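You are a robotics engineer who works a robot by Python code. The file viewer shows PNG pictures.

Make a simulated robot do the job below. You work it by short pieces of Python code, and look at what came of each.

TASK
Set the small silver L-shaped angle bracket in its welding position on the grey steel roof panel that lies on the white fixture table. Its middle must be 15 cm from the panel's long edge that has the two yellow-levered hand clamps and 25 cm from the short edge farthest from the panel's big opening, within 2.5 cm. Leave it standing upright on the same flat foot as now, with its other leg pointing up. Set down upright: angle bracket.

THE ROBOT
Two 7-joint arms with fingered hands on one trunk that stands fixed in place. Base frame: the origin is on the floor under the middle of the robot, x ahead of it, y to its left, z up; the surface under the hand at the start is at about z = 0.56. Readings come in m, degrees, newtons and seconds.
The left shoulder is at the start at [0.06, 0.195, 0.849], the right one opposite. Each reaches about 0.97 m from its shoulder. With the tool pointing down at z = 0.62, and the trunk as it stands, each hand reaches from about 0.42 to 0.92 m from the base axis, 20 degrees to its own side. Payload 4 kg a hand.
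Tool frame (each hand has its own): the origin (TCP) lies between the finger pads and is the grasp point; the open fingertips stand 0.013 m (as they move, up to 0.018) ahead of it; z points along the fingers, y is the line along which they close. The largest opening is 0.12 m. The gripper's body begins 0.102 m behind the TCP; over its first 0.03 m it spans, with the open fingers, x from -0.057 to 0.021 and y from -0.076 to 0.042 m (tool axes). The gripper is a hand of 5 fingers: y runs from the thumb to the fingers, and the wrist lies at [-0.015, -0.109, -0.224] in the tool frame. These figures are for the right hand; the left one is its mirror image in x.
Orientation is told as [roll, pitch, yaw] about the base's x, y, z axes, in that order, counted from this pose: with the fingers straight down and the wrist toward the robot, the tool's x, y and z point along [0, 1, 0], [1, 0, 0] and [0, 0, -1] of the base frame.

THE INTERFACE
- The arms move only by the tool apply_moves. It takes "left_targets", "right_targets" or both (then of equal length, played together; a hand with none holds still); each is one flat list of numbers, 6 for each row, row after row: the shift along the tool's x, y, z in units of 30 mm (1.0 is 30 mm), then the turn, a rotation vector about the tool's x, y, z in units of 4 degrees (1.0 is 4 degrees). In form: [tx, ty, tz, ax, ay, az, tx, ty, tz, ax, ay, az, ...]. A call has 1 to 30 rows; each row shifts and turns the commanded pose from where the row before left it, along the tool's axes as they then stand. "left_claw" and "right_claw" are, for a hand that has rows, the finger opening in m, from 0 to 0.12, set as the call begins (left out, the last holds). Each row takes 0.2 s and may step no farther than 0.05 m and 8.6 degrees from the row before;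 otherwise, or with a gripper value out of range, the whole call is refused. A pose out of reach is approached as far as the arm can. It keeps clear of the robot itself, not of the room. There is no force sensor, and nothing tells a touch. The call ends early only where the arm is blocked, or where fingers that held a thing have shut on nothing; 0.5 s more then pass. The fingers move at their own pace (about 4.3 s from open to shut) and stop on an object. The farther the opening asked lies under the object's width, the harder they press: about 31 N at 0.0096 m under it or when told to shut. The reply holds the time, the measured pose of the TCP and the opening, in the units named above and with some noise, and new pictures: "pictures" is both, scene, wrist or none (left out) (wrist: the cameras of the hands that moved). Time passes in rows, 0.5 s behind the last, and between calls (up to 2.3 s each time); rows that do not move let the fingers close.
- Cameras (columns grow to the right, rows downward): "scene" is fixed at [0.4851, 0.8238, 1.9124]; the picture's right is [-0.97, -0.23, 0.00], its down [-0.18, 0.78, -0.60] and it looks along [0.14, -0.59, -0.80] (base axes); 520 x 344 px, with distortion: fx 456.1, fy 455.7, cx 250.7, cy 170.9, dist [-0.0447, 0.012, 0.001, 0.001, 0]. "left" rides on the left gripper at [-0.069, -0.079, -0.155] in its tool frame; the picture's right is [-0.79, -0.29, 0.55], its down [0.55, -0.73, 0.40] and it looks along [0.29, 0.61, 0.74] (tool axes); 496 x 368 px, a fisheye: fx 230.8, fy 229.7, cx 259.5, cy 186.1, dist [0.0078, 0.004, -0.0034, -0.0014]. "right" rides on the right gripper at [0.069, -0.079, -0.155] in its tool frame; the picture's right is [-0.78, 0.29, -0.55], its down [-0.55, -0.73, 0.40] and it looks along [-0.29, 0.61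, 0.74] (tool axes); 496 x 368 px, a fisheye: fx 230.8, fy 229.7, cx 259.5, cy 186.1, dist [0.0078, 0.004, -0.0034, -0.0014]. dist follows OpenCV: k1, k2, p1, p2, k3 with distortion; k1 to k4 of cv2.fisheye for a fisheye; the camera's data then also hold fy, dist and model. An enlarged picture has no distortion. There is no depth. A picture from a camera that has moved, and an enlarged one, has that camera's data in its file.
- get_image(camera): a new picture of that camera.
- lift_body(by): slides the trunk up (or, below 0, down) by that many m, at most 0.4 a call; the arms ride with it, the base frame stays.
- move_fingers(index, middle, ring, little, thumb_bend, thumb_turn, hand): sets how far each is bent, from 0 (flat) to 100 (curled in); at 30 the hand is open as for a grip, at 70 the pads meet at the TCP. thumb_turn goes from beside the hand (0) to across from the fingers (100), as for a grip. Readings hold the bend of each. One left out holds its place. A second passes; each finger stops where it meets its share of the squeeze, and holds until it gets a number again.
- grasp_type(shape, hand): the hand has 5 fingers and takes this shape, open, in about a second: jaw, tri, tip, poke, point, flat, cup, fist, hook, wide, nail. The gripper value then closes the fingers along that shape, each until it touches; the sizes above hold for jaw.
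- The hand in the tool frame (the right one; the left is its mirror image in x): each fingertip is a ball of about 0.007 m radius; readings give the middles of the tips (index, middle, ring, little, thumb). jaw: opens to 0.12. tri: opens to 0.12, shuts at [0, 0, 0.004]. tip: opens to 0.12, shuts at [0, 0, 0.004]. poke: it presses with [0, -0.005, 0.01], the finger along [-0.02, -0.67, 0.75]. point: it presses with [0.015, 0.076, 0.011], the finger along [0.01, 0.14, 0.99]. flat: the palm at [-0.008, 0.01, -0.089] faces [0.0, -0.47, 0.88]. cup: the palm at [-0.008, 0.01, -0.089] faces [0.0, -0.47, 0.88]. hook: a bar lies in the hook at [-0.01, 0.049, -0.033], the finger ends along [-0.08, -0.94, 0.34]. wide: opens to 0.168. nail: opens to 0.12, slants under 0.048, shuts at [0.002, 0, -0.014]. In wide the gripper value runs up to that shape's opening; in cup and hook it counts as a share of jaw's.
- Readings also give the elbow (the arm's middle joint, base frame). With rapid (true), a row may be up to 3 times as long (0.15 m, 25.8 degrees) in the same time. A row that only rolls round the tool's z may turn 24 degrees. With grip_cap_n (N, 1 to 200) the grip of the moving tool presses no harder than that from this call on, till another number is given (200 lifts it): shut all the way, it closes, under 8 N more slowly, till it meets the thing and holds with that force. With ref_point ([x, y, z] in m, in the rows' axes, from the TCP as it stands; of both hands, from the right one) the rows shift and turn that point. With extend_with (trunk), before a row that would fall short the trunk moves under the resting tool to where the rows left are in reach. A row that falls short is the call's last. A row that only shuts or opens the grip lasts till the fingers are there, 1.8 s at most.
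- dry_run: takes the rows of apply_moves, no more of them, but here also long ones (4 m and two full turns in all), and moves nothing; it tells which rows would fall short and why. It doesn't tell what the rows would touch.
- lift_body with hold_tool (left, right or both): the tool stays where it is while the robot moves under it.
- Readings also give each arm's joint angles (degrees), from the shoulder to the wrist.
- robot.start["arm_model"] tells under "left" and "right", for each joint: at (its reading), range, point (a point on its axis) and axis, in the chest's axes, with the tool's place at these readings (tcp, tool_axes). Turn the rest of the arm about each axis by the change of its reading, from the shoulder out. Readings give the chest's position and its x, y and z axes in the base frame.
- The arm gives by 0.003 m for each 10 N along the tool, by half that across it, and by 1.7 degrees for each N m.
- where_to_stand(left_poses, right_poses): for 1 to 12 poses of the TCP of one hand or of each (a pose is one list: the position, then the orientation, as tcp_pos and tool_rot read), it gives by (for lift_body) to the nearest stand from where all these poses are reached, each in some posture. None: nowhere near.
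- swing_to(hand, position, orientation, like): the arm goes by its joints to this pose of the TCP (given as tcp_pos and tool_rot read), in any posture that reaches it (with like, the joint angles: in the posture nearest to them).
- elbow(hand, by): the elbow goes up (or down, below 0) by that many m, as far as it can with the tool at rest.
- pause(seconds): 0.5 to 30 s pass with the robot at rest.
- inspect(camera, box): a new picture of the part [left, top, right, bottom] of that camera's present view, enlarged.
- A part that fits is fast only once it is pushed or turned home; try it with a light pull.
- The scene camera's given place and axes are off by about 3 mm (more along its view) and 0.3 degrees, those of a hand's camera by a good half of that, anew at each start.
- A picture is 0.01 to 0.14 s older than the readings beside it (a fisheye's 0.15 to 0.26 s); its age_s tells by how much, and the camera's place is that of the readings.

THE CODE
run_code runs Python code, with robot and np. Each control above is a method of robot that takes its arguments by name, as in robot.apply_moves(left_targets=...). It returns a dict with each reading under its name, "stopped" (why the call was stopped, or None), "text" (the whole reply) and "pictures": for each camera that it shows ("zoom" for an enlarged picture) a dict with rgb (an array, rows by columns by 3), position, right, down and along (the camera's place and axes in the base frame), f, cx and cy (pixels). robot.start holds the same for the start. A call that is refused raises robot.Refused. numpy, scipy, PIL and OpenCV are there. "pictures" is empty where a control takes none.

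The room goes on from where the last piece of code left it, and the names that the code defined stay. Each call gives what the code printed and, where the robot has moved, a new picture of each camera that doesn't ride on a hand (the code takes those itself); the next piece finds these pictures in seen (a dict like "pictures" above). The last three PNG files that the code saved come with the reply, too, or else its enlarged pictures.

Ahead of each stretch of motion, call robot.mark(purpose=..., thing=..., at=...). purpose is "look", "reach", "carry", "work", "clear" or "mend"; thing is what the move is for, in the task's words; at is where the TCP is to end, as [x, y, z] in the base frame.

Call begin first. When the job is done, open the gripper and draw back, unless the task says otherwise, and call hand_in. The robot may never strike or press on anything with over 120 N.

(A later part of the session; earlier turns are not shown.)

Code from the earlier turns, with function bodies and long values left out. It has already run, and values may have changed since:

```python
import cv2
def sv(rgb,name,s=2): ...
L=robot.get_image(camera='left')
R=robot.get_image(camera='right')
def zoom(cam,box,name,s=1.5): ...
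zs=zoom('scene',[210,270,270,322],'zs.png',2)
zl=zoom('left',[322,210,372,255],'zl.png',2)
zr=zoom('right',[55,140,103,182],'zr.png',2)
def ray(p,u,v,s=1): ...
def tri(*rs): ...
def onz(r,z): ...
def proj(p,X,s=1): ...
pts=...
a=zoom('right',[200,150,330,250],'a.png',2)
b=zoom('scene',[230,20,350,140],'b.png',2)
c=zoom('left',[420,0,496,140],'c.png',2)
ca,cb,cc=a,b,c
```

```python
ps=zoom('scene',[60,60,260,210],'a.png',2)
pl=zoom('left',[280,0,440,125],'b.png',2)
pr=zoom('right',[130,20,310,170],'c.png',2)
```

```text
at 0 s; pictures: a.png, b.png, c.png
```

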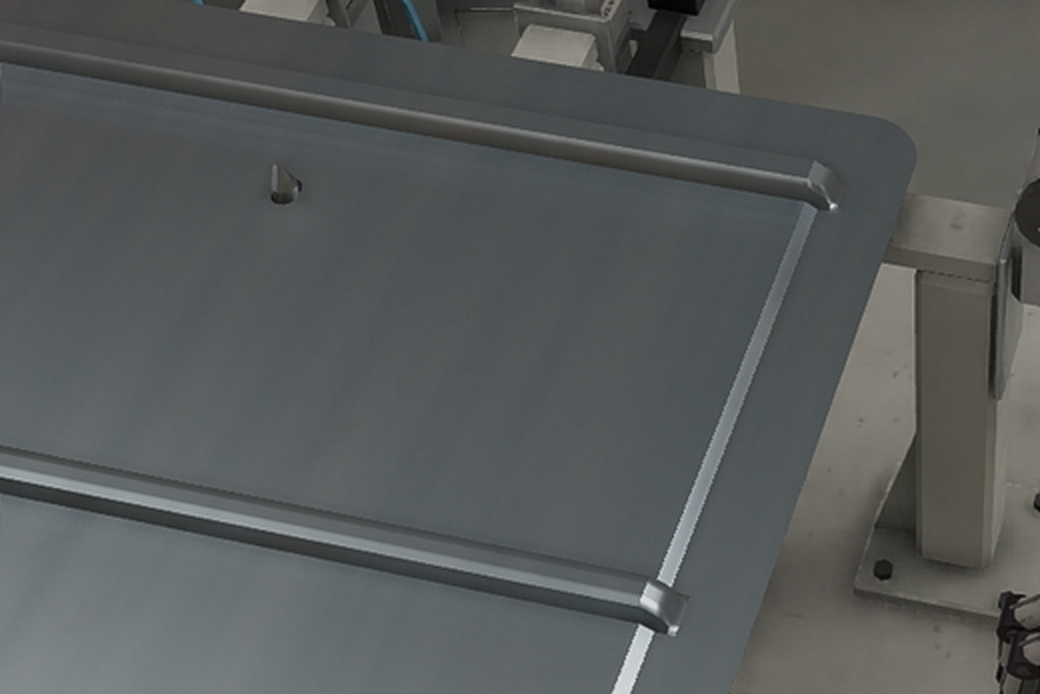

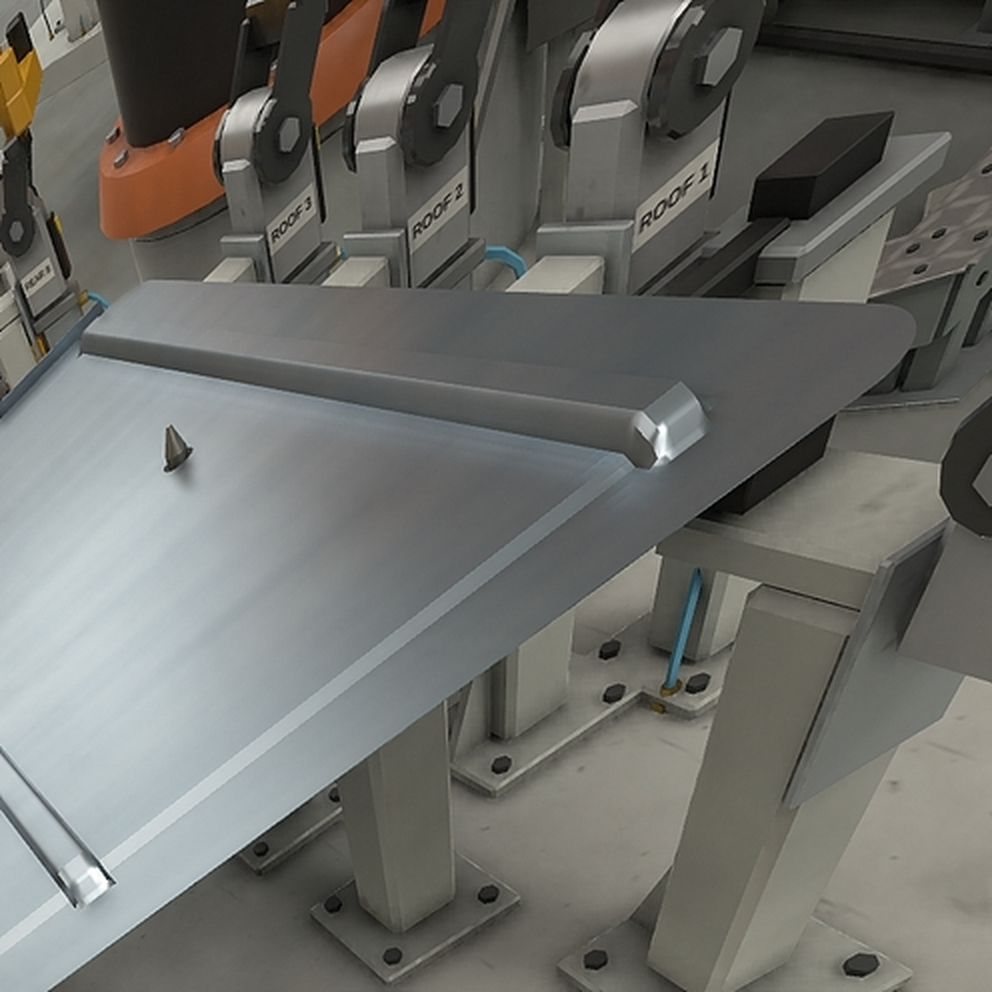

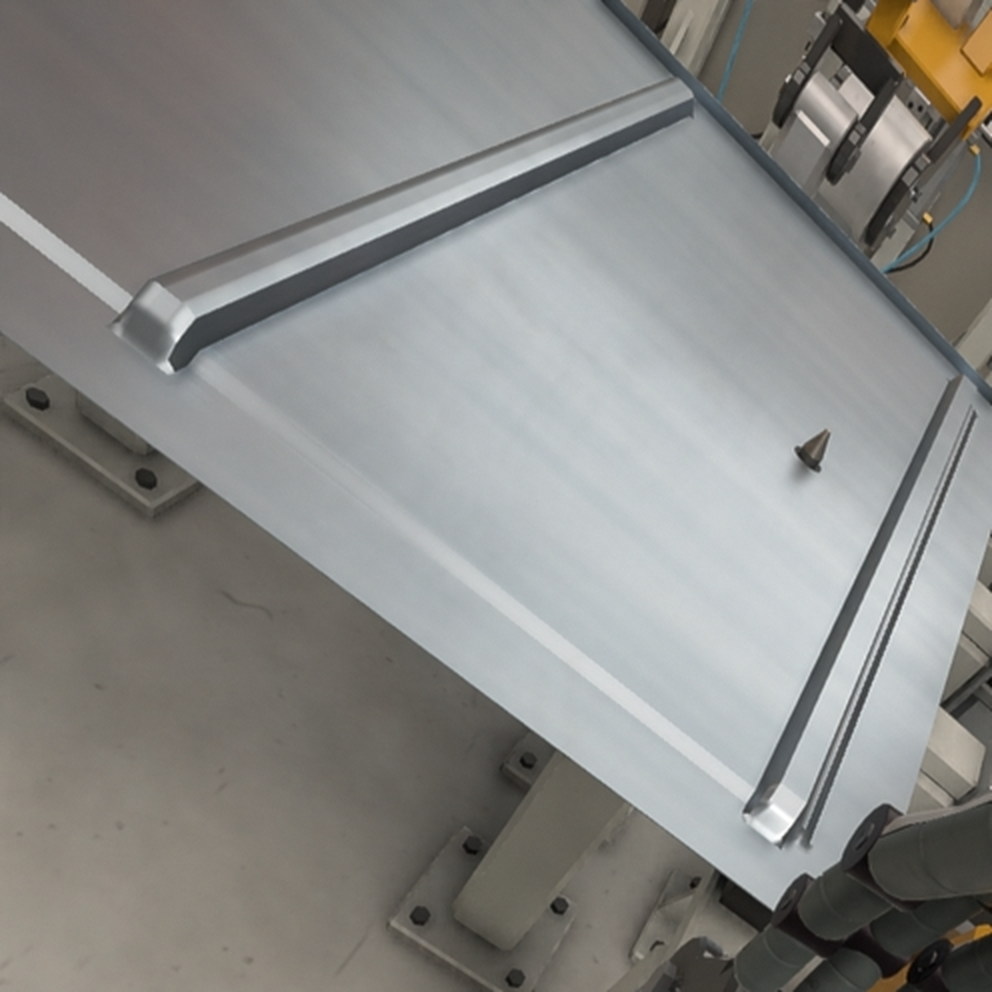

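```python
pts={'pin tip':((276,166),(170,426),(827,430)),
'pin base':((285,192),(177,460),(809,460)),
'rib1 end near corner':((832,209),(651,469),(744,816)),
'rib2 end near(y+) corner':((674,634),(78,908),(110,326)),
'rib2 end far(y-) corner':((688,598),(115,885),(173,373)),
'rib1 top corner':((807,177),(633,409),(777,787)),
'rib1 far end':((0,62),(82,354),(951,378)),
}
for k,(a,b,c) in pts.items():
    print(k,*tri(ray(ps,*a,2),ray(pl,*b,2),ray(pr,*c,2)), tri(ray(pl,*b,2),ray(pr,*c,2)))
def plane(p,a,b,s=2):
    o,d1=ray(p,*a,s);_,d2=ray(p,*b,s);n=np.cross(d1,d2);n/=np.linalg.norm(n);return n,n@o
def hit(r,pl_):
    o,d=r;n,c=pl_;return o+d*(c-n@o)/(n@d)
# long edge
LS=plane(ps,(905,195),(733,690)); LL=plane(pl,(838,410),(45,990)); LR=plane(pr,(0,335),(772,910))
print('long, R rays on scene plane',hit(ray(pr,0,335,2),LS),hit(ray(pr,772,910,2),LS))
print('long, L rays on scene plane',hit(ray(pl,45,990,2),LS),hit(ray(pl,838,410,2),LS))
SS=plane(ps,(170,0),(860,113)); SL=plane(pl,(150,281),(870,304)); SR=plane(pr,(992,505),(906,812))
print('short, R rays on scene plane',hit(ray(pr,992,505,2),SS),hit(ray(pr,906,812,2),SS))
print('short, R rays on L plane',hit(ray(pr,992,505,2),SL),hit(ray(pr,906,812,2),SL))
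```

```text
pin tip [ 1.1278 -0.0473  0.9744] [1.6, 2.9, 1.4] (array([ 1.1169, -0.0457,  0.9791]), [0.8, 0.8])
pin base [ 1.1296 -0.0483  0.9496] [1.0, 1.5, 0.6] (array([ 1.1272, -0.0481,  0.951 ]), [0.9, 0.9])
rib1 end near corner [ 0.777  -0.1196  0.9457] [1.9, 1.7, 0.2] (array([ 0.775 , -0.1192,  0.9481]), [0.4, 0.4])
rib2 end near(y+) corner [0.7777 0.2238 0.9441] [1.4, 1.4, 0.1] (array([0.7765, 0.2229, 0.9458]), [0.5, 0.5])
rib2 end far(y-) corner [0.7782 0.1973 0.9422] [1.5, 0.9, 1.8] (array([0.7779, 0.1967, 0.9432]), [1.2, 1.2])
rib1 top corner [ 0.7945 -0.1247  0.9647] [1.1, 4.0, 3.3] (array([ 0.7935, -0.1245,  0.9659]), [3.6, 3.6])
rib1 far end [ 1.3547 -0.0966  0.9812] [7.0, 12.6, 13.1] (array([ 1.4532, -0.1174,  0.9542]), [0.9, 0.9])
long, R rays on scene plane [0.7345 0.2372 0.9431] [ 0.7331 -0.1543  0.9457]
long, L rays on scene plane [0.7332 0.2673 0.9486] [ 0.7329 -0.1636  0.9465]
short, R rays on scene plane [ 1.2867 -0.1987  0.9595] [ 0.8778 -0.2143  0.9426]
short, R rays on L plane [ 1.2935 -0.2     0.9571] [ 0.865  -0.2094  0.9514]
at 0 s; pictures: none, as the robot has not moved
```

```python
for z in (0.944,0.947,0.950):
    print(z,'S',onz(ray(ps,170,0,2),z),onz(ray(ps,860,113,2),z),'L',onz(ray(pl,150,281,2),z),onz(ray(pl,870,304,2),z),'R',onz(ray(pr,992,505,2),z),onz(ray(pr,906,812,2),z))
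print('clamp bolt',tri(ray(cb,594,346,2),ray(ca,622,548,2)))
print('clamp pivot',tri(ray(cb,436,513,2),ray(cc,632,643,2),ray(ca,303,352,2)))
for y in(-0.13,-0.16,-0.2):
    o,d=ray(cb,587,143,2);print('lever top',o+d*(y-o[1])/d[1]); o,d=ray(cb,590,215,2);print('arm top',o+d*(y-o[1])/d[1])
for yaw in (-38.5,-20,0,-60):
    f=np.array([np.cos(np.radians(yaw)),np.sin(np.radians(yaw))])
    P=np.array([0.883,0.042])-0.026*f
    r=robot.where_to_stand(left_poses=[[P[0],P[1],0.995,0,0,yaw],[P[0],P[1],1.05,0,0,yaw]]); print(yaw,r['text'])
r=robot.where_to_stand(left_poses=[[0.621,0.319,0.595,0,0,-38.5]]);print(r['text'])
r=robot.where_to_stand(left_poses=[[0.621,0.319,0.595,0,0,-38.5],[0.862,0.058,0.995,0,0,-38.5],[0.862,0.058,1.05,0,0,-38.5]]);print(r['text'])
```

```text
0.944 S [ 1.2937 -0.2153  0.944 ] [ 0.7823 -0.2123  0.944 ] L [ 1.4908 -0.2172  0.944 ] [ 0.7788 -0.2198  0.944 ] R [ 1.3309 -0.2071  0.944 ] [ 0.8758 -0.2135  0.944 ]
0.947 S [ 1.2912 -0.2121  0.947 ] [ 0.7814 -0.209   0.947 ] L [ 1.4812 -0.2132  0.947 ] [ 0.7755 -0.2157  0.947 ] R [ 1.3224 -0.2054  0.947 ] [ 0.8714 -0.2118  0.947 ]
0.95 S [ 1.2887 -0.2088  0.95  ] [ 0.7804 -0.2058  0.95  ] L [ 1.4716 -0.2091  0.95  ] [ 0.7722 -0.2116  0.95  ] R [ 1.3138 -0.2038  0.95  ] [ 0.867  -0.2102  0.95  ]
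clamp bolt (array([ 0.5636, -0.1503,  1.0608]), [2.2, 2.2])
clamp pivot (array([ 0.6278, -0.1077,  0.976 ]), [3.4, 3.5, 0.7])
lever top [ 0.5748 -0.13    1.1902]
arm top [ 0.5699 -0.13    1.1516]
lever top [ 0.5776 -0.16    1.1674]
arm top [ 0.5726 -0.16    1.1277]
lever top [ 0.5814 -0.2     1.1372]
arm top [ 0.5762 -0.2     1.0958]
-38.5 by: None
-20 by: None
0 by: None
-60 by: None
by: 0.0
by: None
at 0 s; pictures: scene
```

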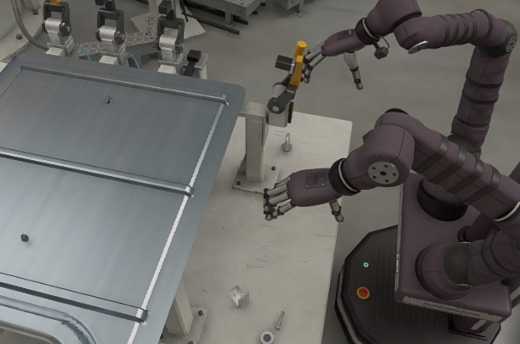

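```python
from scipy.spatial.transform import Rotation as Rot
from scipy.optimize import least_squares
R0=np.array([[0,1,0],[1,0,0],[0,0,-1.]]).T
def rpy2R(r): return Rot.from_euler('xyz',r,degrees=True).as_matrix()@R0
def R2rpy(R): return Rot.from_matrix(R@R0.T).as_euler('xyz',degrees=True)
def toolR(yaw,phi): return rpy2R([0,0,yaw])@Rot.from_rotvec([0,np.radians(phi),0]).as_matrix()
M=robot.start['arm_model']['left']
def fk(q,chest=np.array([0.0007,0.001,0.8475])):
    Rm=np.eye(3);t=np.zeros(3);P=[]
    for i in range(7):
        a=np.array(M['axis'][i]);a/=np.linalg.norm(a);p=np.array(M['point'][i])
        P.append(Rm@p+t+chest)
        Ri=Rot.from_rotvec(a*np.radians(q[i]-M['at'][i])).as_matrix()
        t=t+Rm@(p-Ri@p);Rm=Rm@Ri
    return Rm@np.array(M['tcp'])+t+chest,Rm@np.array(M['tool_axes']).T,np.array(P)
for e in (2,10,20,30,45,60,80):
    q=list(M['at']);q[3]=e;_,_,P=fk(q);print(e,np.linalg.norm(P[5]-P[1]))
print(toolR(-38.5,30),R2rpy(toolR(-38.5,30)))
T=np.array([0.883,0.040])
for phi in (20,30,35,40,45):
    r=robot.where_to_stand(left_poses=[[0.622,0.319,0.597,*R2rpy(toolR(-38.5,phi))]]);print(phi,'grasp',r['text'])
    for yaw in (-38.5,-50,-60):
        Rt=toolR(yaw,phi);P=np.r_[T-0.026*Rt[:2,1],0.997]
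        w=P+Rt@np.array([0.015,-0.109,-0.224])
        r=robot.where_to_stand(left_poses=[[*P,*R2rpy(Rt)],[P[0],P[1],1.05,*R2rpy(Rt)]])
        print('  ',yaw,r['text'],w,np.linalg.norm(w-[0.06,0.195,1.15]))
```

```text
2 0.7107201957586007
10 0.7152154136977422
20 0.7159674840065811
30 0.7113083388306735
45 0.6942642508649275
60 0.6654344634023687
80 0.6095654716767971
[[ 0.5391  0.7826  0.3113]
 [ 0.6778 -0.6225  0.3913]
 [ 0.5     0.     -0.866 ]] [ 30.    0.  -38.5]
20 grasp by: 0.0
   -38.5 by: None [0.7384 0.0751 1.2126] 0.6917815329787362
   -50 by: None [0.7483 0.1032 1.2126] 0.697241028177612
   -60 by: None [0.7614 0.1257 1.2126] 0.7075549843308625
30 grasp by: 0.0
   -38.5 by: 0.3 [0.7157 0.0466 1.1985] 0.6740526911011634
   -50 by: 0.3 [0.7204 0.0798 1.1985] 0.6721066088682356
   -60 by: 0.3 [0.7298 0.1074 1.1985] 0.67719677145742
35 grasp by: 0.0
   -38.5 by: 0.3 [0.705  0.0331 1.1891] 0.6661706023916442
   -50 by: 0.3 [0.7072 0.0687 1.1891] 0.6605746906920607
   -60 by: 0.3 [0.7149 0.0988 1.1891] 0.6630523855612741
40 grasp by: 0.0
   -38.5 by: 0.3 [0.6949 0.0203 1.1782] 0.6590587534279455
   -50 by: 0.3 [0.6947 0.0583 1.1782] 0.649905166147384
   -60 by: 0.3 [0.7008 0.0907 1.1782] 0.6498094423721397
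45 grasp by: 0.0
   -38.5 by: 0.3 [0.6853 0.0084 1.166 ] 0.6527972625349404
   -50 by: 0.3 [0.683  0.0484 1.166 ] 0.6402242698091322
   -60 by: 0.3 [0.6875 0.083  1.166 ] 0.6376278872504004
at 0 s; pictures: scene
```

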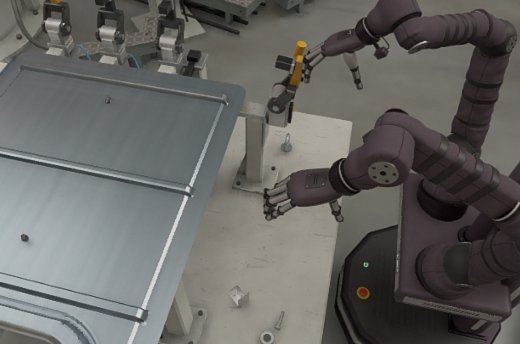

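```python
from scipy.spatial.transform import Slerp
state=robot.start
def cur(): return np.array(state['left_tcp_pos']),rpy2R(state['left_tool_rot'])
def rows_from(poses,p0=None,Rc=None):
    if p0 is None: p0,Rc=cur()
    out=[]
    for p,Rn in poses:
        d=Rc.T@(p-p0); w=Rot.from_matrix(Rc.T@Rn).as_rotvec(degrees=True)
        assert np.linalg.norm(d)<0.0499 and np.linalg.norm(w)<8.5,(d,w)
        out+=list(d/0.03)+list(w/4); p0,Rc=p,Rn
    return [float(x) for x in out]
def ease(n,a=0.25,b=0.35):
    t=(np.arange(n)+0.5)/n; v=np.minimum(1,np.minimum(t/a if a else 1,(1-t)/b if b else 1)); v=np.sin(v*np.pi/2); return np.cumsum(v)/v.sum()
def bez(ctrl,Rend,n,a=0.25,b=0.35,rfrac=1.0):
    from math import comb
    p0,Rc=cur(); C=np.array([p0]+[np.array(c) for c in ctrl]); k=len(C)-1
    u=np.linspace(0,1,400); P=sum(comb(k,i)*(u**i*(1-u)**(k-i))[:,None]*C[i] for i in range(k+1))
    s=np.r_[0,np.cumsum(np.linalg.norm(np.diff(P,axis=0),axis=1))]; s/=s[-1]
    sl=Slerp([0,1],Rot.from_matrix([Rc,Rend]))
    return [(np.array([np.interp(e,s,P[:,j]) for j in range(3)]),sl(min(1,e/rfrac)).as_matrix()) for e in ease(n,a,b)]
def show(r):
    for k in ('stopped','t','left_tcp_pos','left_tool_rot','left_width','left_bend','left_fingertips','left_joint angles','left_elbow','right_tcp_pos','chest position'): print(k,r.get(k))
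PHI=35
Rg=toolR(-38.5,PHI); G=np.array([0.621,0.319,0.592]); pre=G-0.07*Rg[:,2]
path=bez([pre-0.10*Rg[:,2]+[0,0,0.05],pre],Rg,15,rfrac=0.9)
rows=rows_from(path)
print(robot.dry_run(left_targets=rows)['text'])
```

```text
every row is in reach
left fingertips at the last pose, as now bent (base frame): [[0.647, 0.245, 0.642], [0.655, 0.255, 0.652], [0.663, 0.263, 0.666], [0.665, 0.264, 0.689], [0.544, 0.331, 0.648]]
at 0 s; pictures: scene
```

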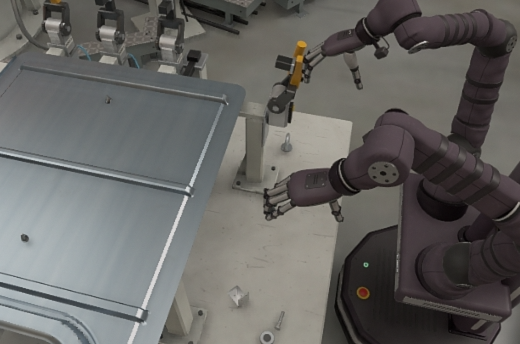

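```python
robot.mark(purpose='reach',thing='angle bracket',at=[float(x) for x in G])
state=robot.grasp_type(shape='tri',hand='left'); show(state)
rows=rows_from(bez([pre-0.10*Rg[:,2]+[0,0,0.05],pre],Rg,15,rfrac=0.9))
state=robot.apply_moves(left_targets=rows,left_claw=0.05); show(state)
L1=robot.get_image(camera='left')['pictures']['left']; sv(L1['rgb'],'l.png')
u,v=proj(L1,[0.64,0.305,0.57]); print(u,v)
zl2=zoom('left',[int(u-55),int(v-55),int(u+55),int(v+55)],'zl.png',2)
```

```text
stopped None
t 0.9
left_tcp_pos [0.4844, 0.3125, 1.1294]
left_tool_rot [-0.1, 0.1, 0.0]
left_width 0.1199
left_bend [30.0, 30.0, 92.0, 92.0, 30.0, 97.0]
left_fingertips [[-0.0091, 0.067, 0.0048], [0.0088, 0.0672, 0.0056], [0.0246, -0.0119, -0.0585], [0.0381, -0.0118, -0.0667], [-0.0005, -0.0664, 0.0008]]
left_joint angles [3.5, -7.1, 19.2, 80.0, -24.1, 74.8, 9.2]
left_elbow [0.0497, 0.3018, 1.1875]
right_tcp_pos [0.4791, -0.0992, 1.1173]
chest position [0.0007, 0.001, 0.8475]
stopped None
t 5.5
left_tcp_pos [0.5948, 0.2891, 0.6497]
left_tool_rot [34.9, -0.1, -38.4]
left_width 0.0499
left_bend [53.0, 53.0, 95.0, 96.0, 53.0, 100.0]
left_fingertips [[-0.0089, 0.0327, 0.0049], [0.0094, 0.0325, 0.0053], [0.0241, -0.0101, -0.0656], [0.0375, -0.0106, -0.0728], [-0.0001, -0.0334, 0.0039]]
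left_joint angles [53.7, 31.9, 39.2, 131.3, -161.8, 30.9, 71.6]
left_elbow [0.2046, 0.4379, 1.0635]
right_tcp_pos [0.4791, -0.0991, 1.1173]
chest position [0.001, 0.0012, 0.8478]
309.1673797985957 230.18741586815327
at 5 s; pictures: scene, l.png, zl.png
```

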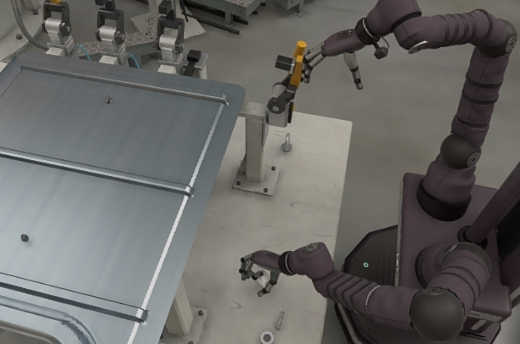

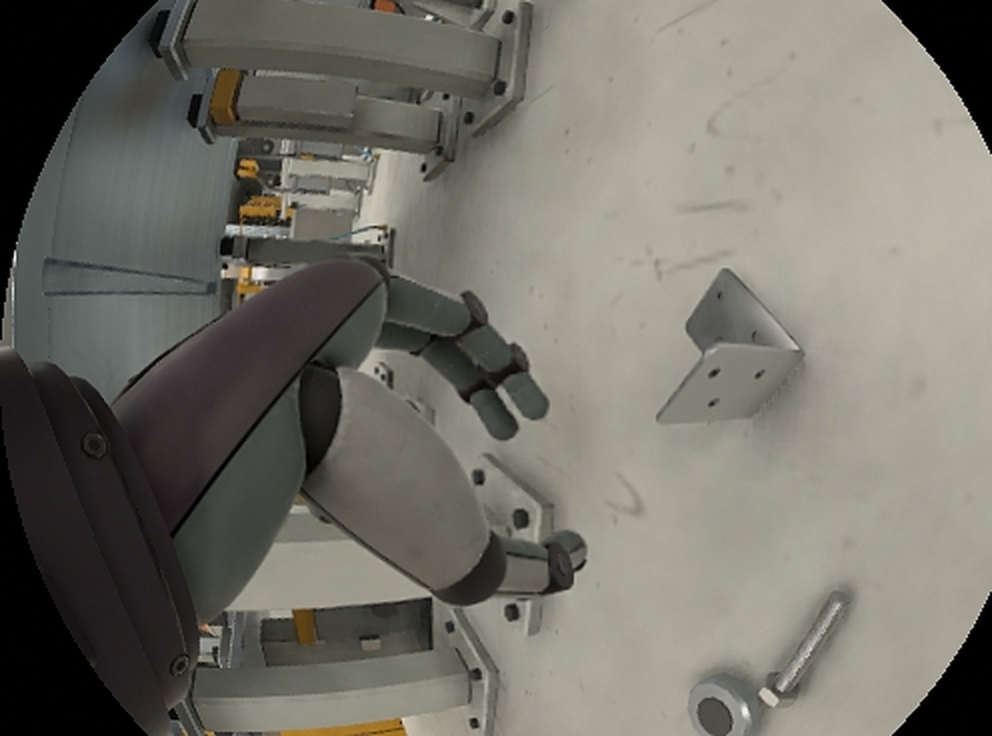

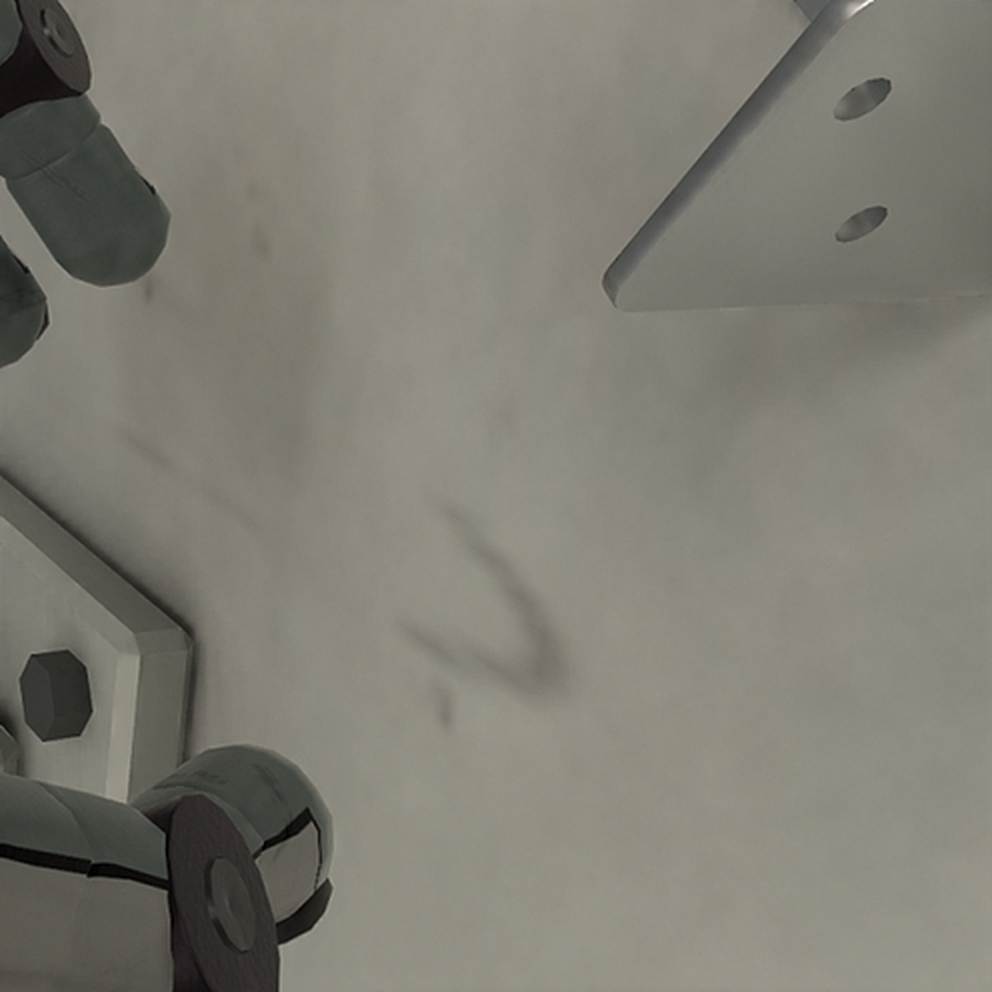

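```python
print({k:v for k,v in L1.items() if k!='rgb'})
r=robot.get_image(camera='left'); L1=r['pictures']['left']; print({k:v for k,v in L1.items() if k!='rgb'})
p0,Rc=cur(); print(p0+Rc@[-0.069,-0.079,-0.155],Rc@[-0.79,-0.29,0.55],Rc@[0.55,-0.73,0.40],Rc@[0.29,0.61,0.74])
for X in ([0.6083,0.3039,0.6105],[0.6316,0.3333,0.6086],[0.6537,0.266,0.5519],p0+Rc@[-0.0089,0.0327,0.0049]):
    print(proj(L1,X,2))
sv(L1['rgb'],'l.png')
zl2=zoom('left',[315,122,415,222],'zl.png',2)
print({k:v for k,v in zl2.items() if k!='rgb'})
for X in ([0.6083,0.3039,0.6105],[0.6316,0.3333,0.6086],[0.6537,0.266,0.5519]): print(proj(zl2,X,2))
```

```text
{'position': array([0.442 , 0.2236, 0.7373]), 'right': array([-0.4342, -0.0799, -0.8972]), 'down': array([-0.1567,  0.9875, -0.0122]), 'along': array([ 0.8871,  0.1353, -0.4414]), 'f': 230.8, 'cx': 259.5, 'cy': 186.1, 'fy': 229.7, 'dist': array([ 0.0078,  0.004 , -0.0034, -0.0014]), 'model': 'fisheye', 'age_s': 0.181}
{'position': array([0.442 , 0.2236, 0.7373]), 'right': array([-0.4342, -0.0799, -0.8972]), 'down': array([-0.1567,  0.9875, -0.0122]), 'along': array([ 0.8871,  0.1353, -0.4414]), 'f': 230.8, 'cx': 259.5, 'cy': 186.1, 'fy': 229.7, 'dist': array([ 0.0078,  0.004 , -0.0034, -0.0014]), 'model': 'fisheye', 'age_s': 0.181}
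[0.4425 0.2244 0.7372] [-0.433  -0.082  -0.9036] [-0.1497  0.9863 -0.0147] [ 0.8894  0.1388 -0.4399]
[593.0208 486.7692]
[564.6825 520.6003]
[636.0339 390.5924]
[535.5763 405.9177]
{'position': array([0.442 , 0.2236, 0.7373]), 'right': array([-0.4342, -0.0799, -0.8972]), 'down': array([-0.1567,  0.9875, -0.0122]), 'along': array([ 0.8871,  0.1353, -0.4414]), 'f': 863.1, 'cx': -212.3, 'cy': 314.1, 'age_s': 0.181}
[-141.1105 1069.8674]
[-248.6313 1205.8296]
[ 21.1792 697.3947]
at 5 s; pictures: l.png, zl.png
```

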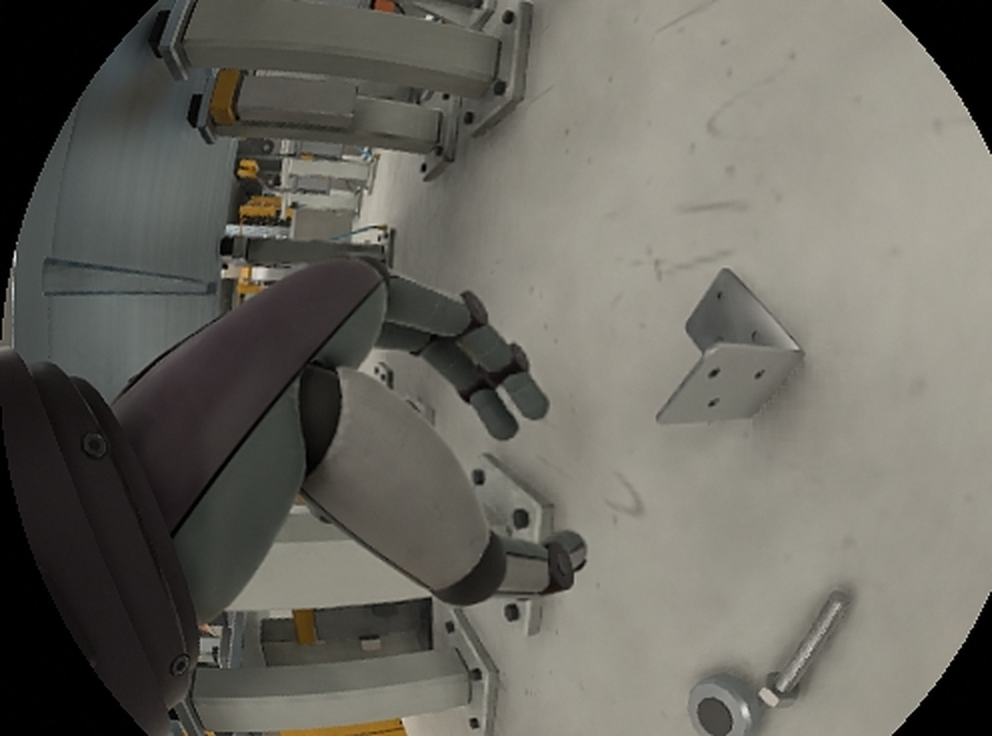

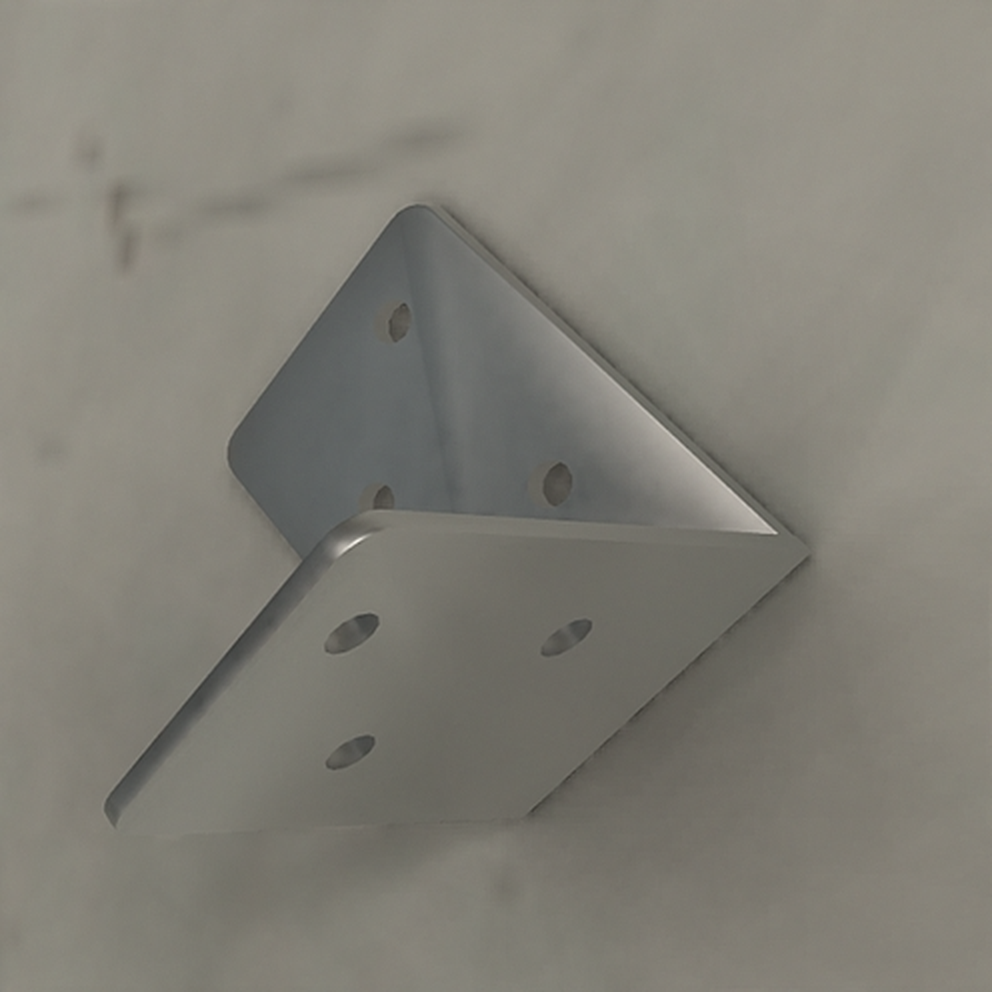

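```python
zs2=zoom('scene',[195,235,315,344],'zs.png',2)
R1=robot.get_image(camera='right')['pictures']['right']; sv(R1['rgb'],'r.png')
zr2=zoom('right',[40,130,140,230],'zr.png',2)
for k,uv,z in (('heel A',(810,551),0.548),('heel B',(528,816),0.548),('foot A',(418,190),0.551),('foot B',(218,455),0.551),('top A',(350,522),0.608),('top B',(100,826),0.608)):
    print(k,onz(ray(zl2,*uv,2),z))
```

```text
heel A [0.5441 0.2295 0.548 ]
heel B [0.5693 0.2637 0.548 ]
foot A [0.5941 0.1907 0.551 ]
foot B [0.6205 0.2251 0.551 ]
top A [0.5497 0.2295 0.608 ]
top B [0.5753 0.2641 0.608 ]
at 5 s; pictures: zs.png, r.png, zr.png
```

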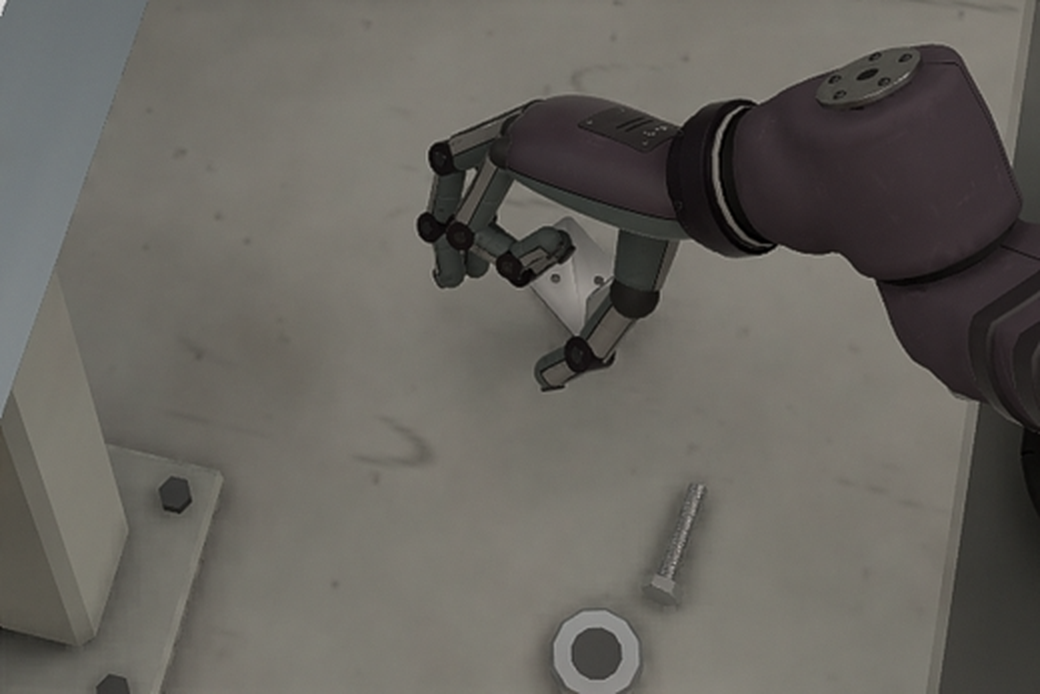

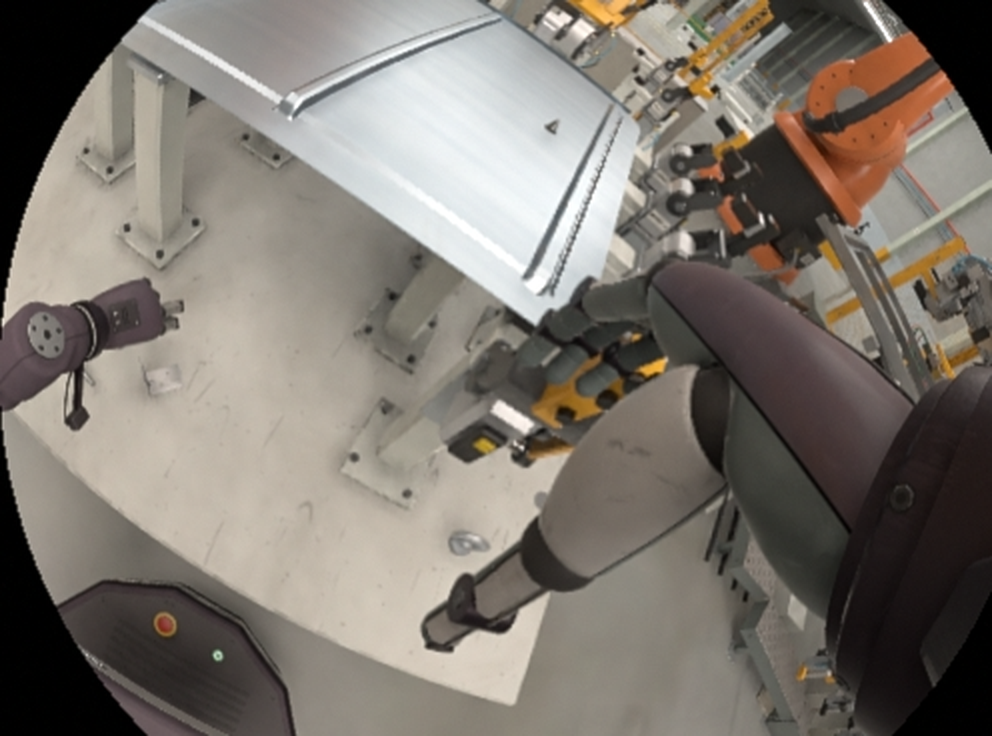

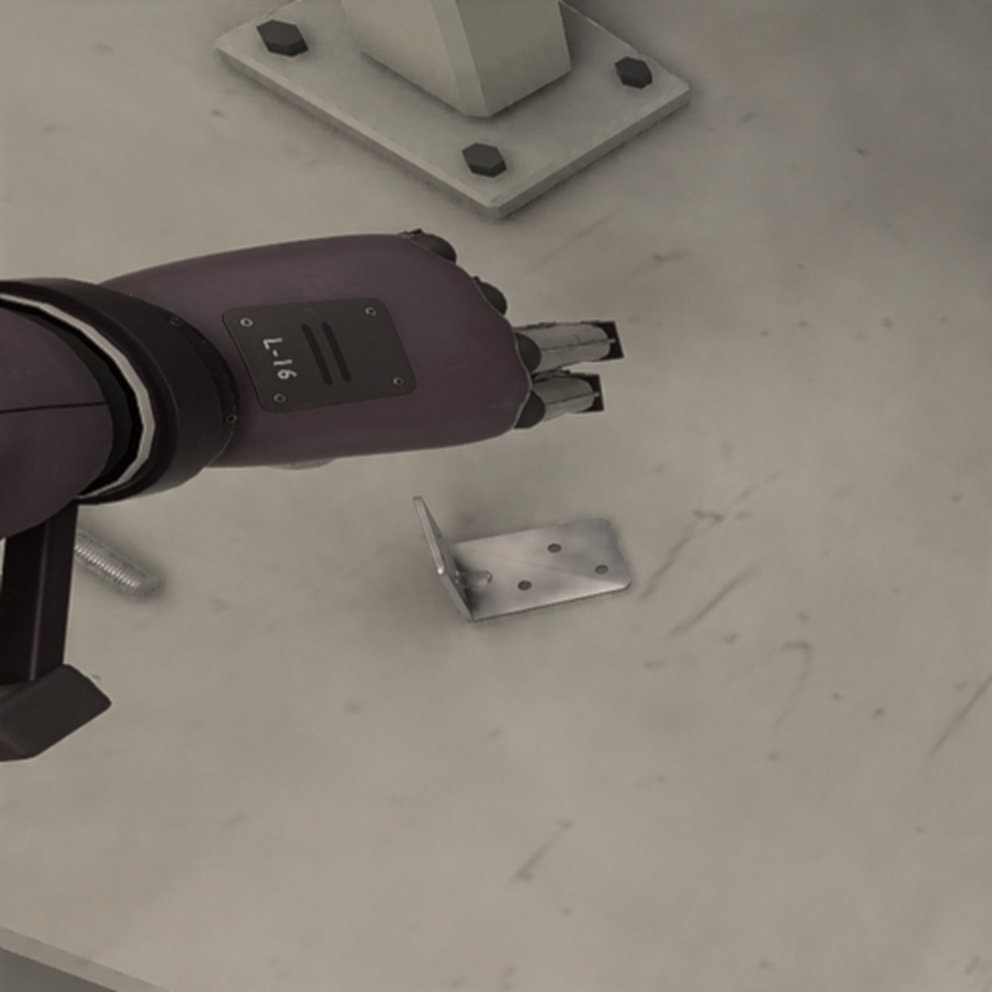

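```python
zr3=zoom('right',[62,171,100,209],'zr.png',2)
zl3=zoom('left',[315,122,415,222],'zl.png',2)
print(np.abs(zl3['rgb'].astype(float)-zl2['rgb']).mean())
pts={'hole far':((394,320),(601,569)),
'hole near':((551,483),(524,585)),
'top A':((350,522),(441,572)),
'top B':((100,826),(417,497)),
'foot A':((418,190),(633,586)),
'foot B':((218,455),(610,517)),
'heel A':((810,551),(470,621))}
for k,(b,c) in pts.items():
    print(k,*tri(ray(zl2,*b,2),ray(zr2,*c,2)))
print(tri(ray(zl2,551,483,2),ray(zr2,524,585,2),ray(zs2,599,280,2)))
```

```text
13.309632977800902
hole far [0.5881 0.2069 0.5588] [0.5, 0.5]
hole near [0.5658 0.2245 0.5577] [0.6, 0.6]
top A [0.5417 0.2285 0.6169] [0.7, 0.7]
top B [0.5642 0.2588 0.6175] [2.2, 2.2]
foot A [0.5882 0.1917 0.5578] [0.4, 0.4]
foot B [0.6132 0.2238 0.5573] [1.6, 1.6]
heel A [0.542  0.2294 0.5518] [0.0, 0.0]
(array([0.5689, 0.2264, 0.5508]), [2.3, 1.8, 1.6])
at 5 s; pictures: zr.png, zl.png
```

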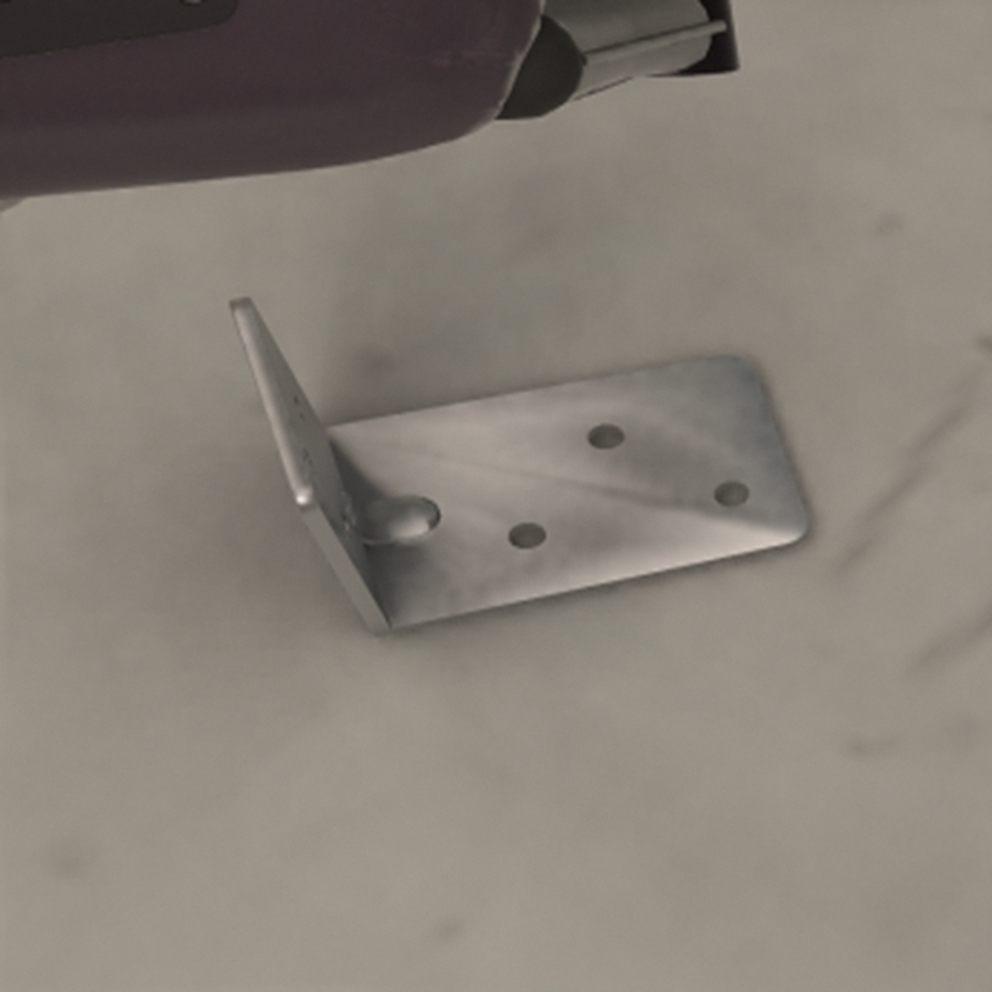

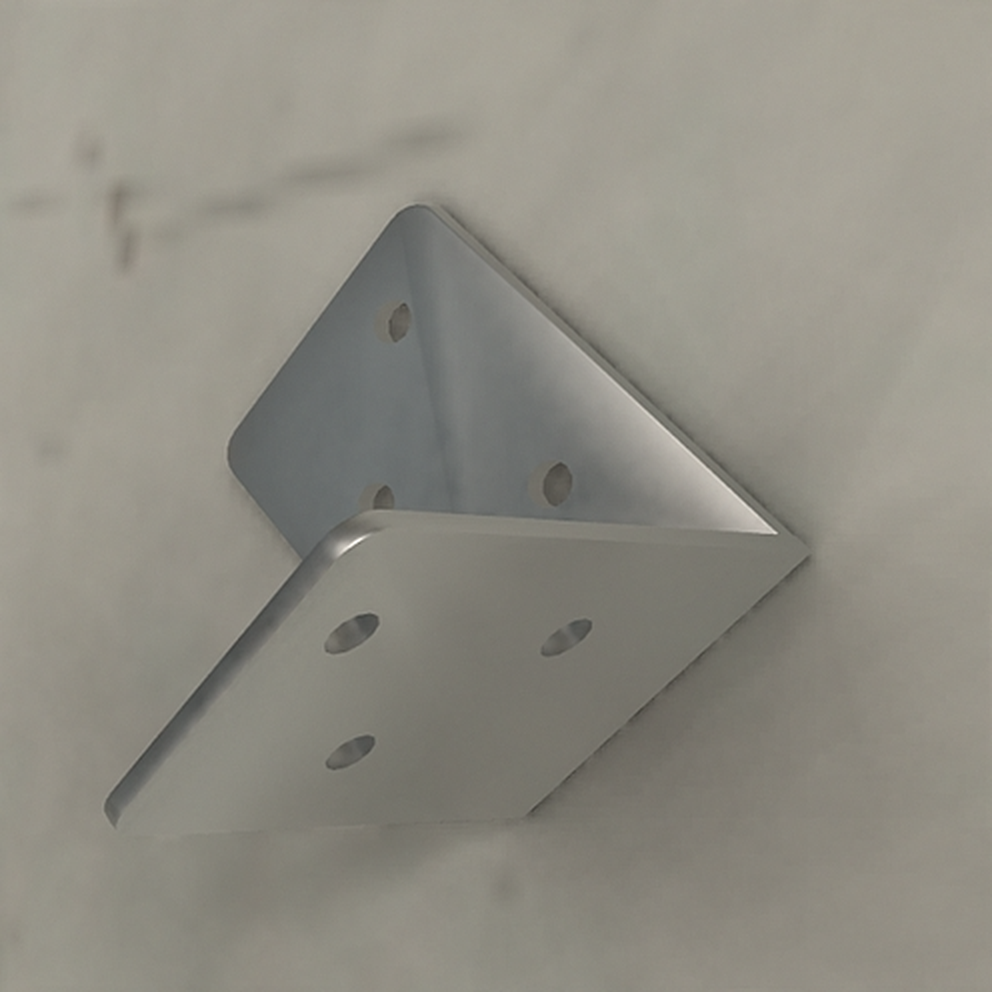

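```python
S0=robot.start['pictures']['scene']; L0=L['pictures']['left']; Rr0=R['pictures']['right']
def corr(p,e):
    A=np.array([p['right'],p['down'],p['along']]).T
    A2=A@Rot.from_rotvec(e[3:]).as_matrix(); q=dict(p)
    q['position']=np.array(p['position'])+A@e[:3]; q['right'],q['down'],q['along']=A2.T; return q
free=[ # (cam id, picture, u, v)
 [(0,zs,467,256),(1,zl,543,351),(2,zr,672,550)],
 [(0,zs,448,341),(1,zl,444,410),(2,zr,582,504)],
 [(0,zs,540,346),(1,zl,523,499),(2,zr,522,567)],
 [(0,zs,415,537),(1,zl,243,548),(2,zr,373,411),(0,zs2,376,478)],
 [(0,zs,786,265),(1,zl,862,661),(2,zr,483,793),(1,zl2,507,884),(2,zr3,378,360)],
 [(0,ps,276,166),(1,pl,170,426),(2,pr,827,430)],
 [(0,ps,285,192),(1,pl,177,460),(2,pr,809,460)],
 [(0,ps,832,209),(1,pl,651,469),(2,pr,744,816)],
 [(0,ps,674,634),(1,pl,78,908),(2,pr,110,326)],
 [(1,zl2,551,483),(2,zr3,527,535),(0,zs2,599,280)],
 [(1,zl2,394,320),(2,zr3,731,493)],
 [(0,zs2,175,493),(2,zr2,484,157),(2,zr,514,72),(1,L1,519,518),(1,L0,624,440)],
]
# bracket model: (along foot, across, up) in units of L,W,H
mod=[ (0,(0,-.5,0),[(0,zs,641,398),(1,zl,579,635),(2,zr,412,628)]),
 (0,(1,-.5,.045),[(0,zs,484,199),(1,zl,617,311),(2,zr,732,586)]),
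 (0,(1,.5,.045),[(0,zs,350,301),(1,zl,397,286),(2,zr,689,454)]),
 (1,(0,-.5,0),[(1,zl2,810,551),(2,zr3,375,635)]),
 (1,(0,.5,0),[(1,zl2,528,816)]),
 (1,(1,-.5,.045),[(1,zl2,415,190),(2,zr3,813,538)]),
 (1,(1,.5,.045),[(1,zl2,218,455),(2,zr3,750,351)]),
 (1,(0,-.5,1),[(1,zl2,362,530),(2,zr3,297,503)]),
 (1,(0,.5,1),[(1,zl2,104,836),(2,zr3,226,296)]),
]
def bp(b,dims,c):
    f=np.array([np.cos(b[2]),np.sin(b[2]),0]);s=np.array([-f[1],f[0],0])
    return np.array([b[0],b[1],dims[3]])+f*c[0]*dims[0]+s*c[1]*dims[1]+np.array([0,0,c[2]*dims[2]])
def rres(E,ob,X):
    c,p,u,v=ob;o,d=ray(corr(p,E[c]),u,v,2);D=np.linalg.norm(X-o)
    return np.cross(X-o,d)/(0.0004+0.0006*D+(0.004*D if 'dist' in p else 0))
def res(x):
    E=x[:18].reshape(3,6);B=x[18:24].reshape(2,3);dims=x[24:28];X=x[28:].reshape(-1,3)
    r=[E[0]/np.array([.003,.003,.005,.005,.005,.005]),E[1]/np.array([.0017]*3+[.003]*3),E[2]/np.array([.0017]*3+[.003]*3)]
    for P,obs in zip(X,free): r+=[rres(E,o,P) for o in obs]
    for i,c,obs in mod: r+=[rres(E,o,bp(B[i],dims,c)) for o in obs]
    return np.concatenate(r)
x0=np.r_[np.zeros(18),0.62,0.32,-0.67,0.553,0.245,-0.67,.06,.04,.06,.555,np.concatenate([tri(*[ray(p,u,v,2) for c,p,u,v in o])[0] for o in free])]
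sol=least_squares(res,x0,x_scale=0.001);x=sol.x
sd=np.sqrt(np.diag(np.linalg.inv(sol.jac.T@sol.jac)))
E=x[:18].reshape(3,6);print(E,sol.cost,len(sol.fun));print(x[18:24],np.degrees(x[[20,23]]),sd[18:24]);print('L W H z',x[24:28],sd[24:28]);print(x[28:].reshape(-1,3))
```

```text
[[-0.0007 -0.0015  0.0047 -0.0004  0.0045 -0.0055]
 [-0.001   0.0009  0.0022 -0.0013 -0.0027  0.002 ]
 [-0.0009 -0.0006 -0.0018  0.0033 -0.0065 -0.0001]] 110.16001758180577 198
[ 0.6143  0.3215 -0.6713  0.5493  0.2466 -0.6479] [-38.4622 -37.1244] [0.0017 0.0012 0.0107 0.0015 0.001  0.0066]
L W H z [0.0589 0.0391 0.0603 0.5637] [0.0005 0.0004 0.0008 0.0019]
[[ 0.6497  0.2847  0.5626]
 [ 0.6488  0.3057  0.5627]
 [ 0.6277  0.3021  0.5627]
 [ 0.6447  0.3515  0.5607]
 [ 0.5775  0.2722  0.5477]
 [ 1.1166 -0.0403  0.9782]
 [ 1.119  -0.0413  0.9535]
 [ 0.7724 -0.1134  0.9491]
 [ 0.771   0.2263  0.9501]
 [ 0.5621  0.2273  0.5668]
 [ 0.583   0.21    0.5689]
 [ 0.7314  0.3876  0.5841]]
at 5 s; pictures: none, as the robot has not moved
```

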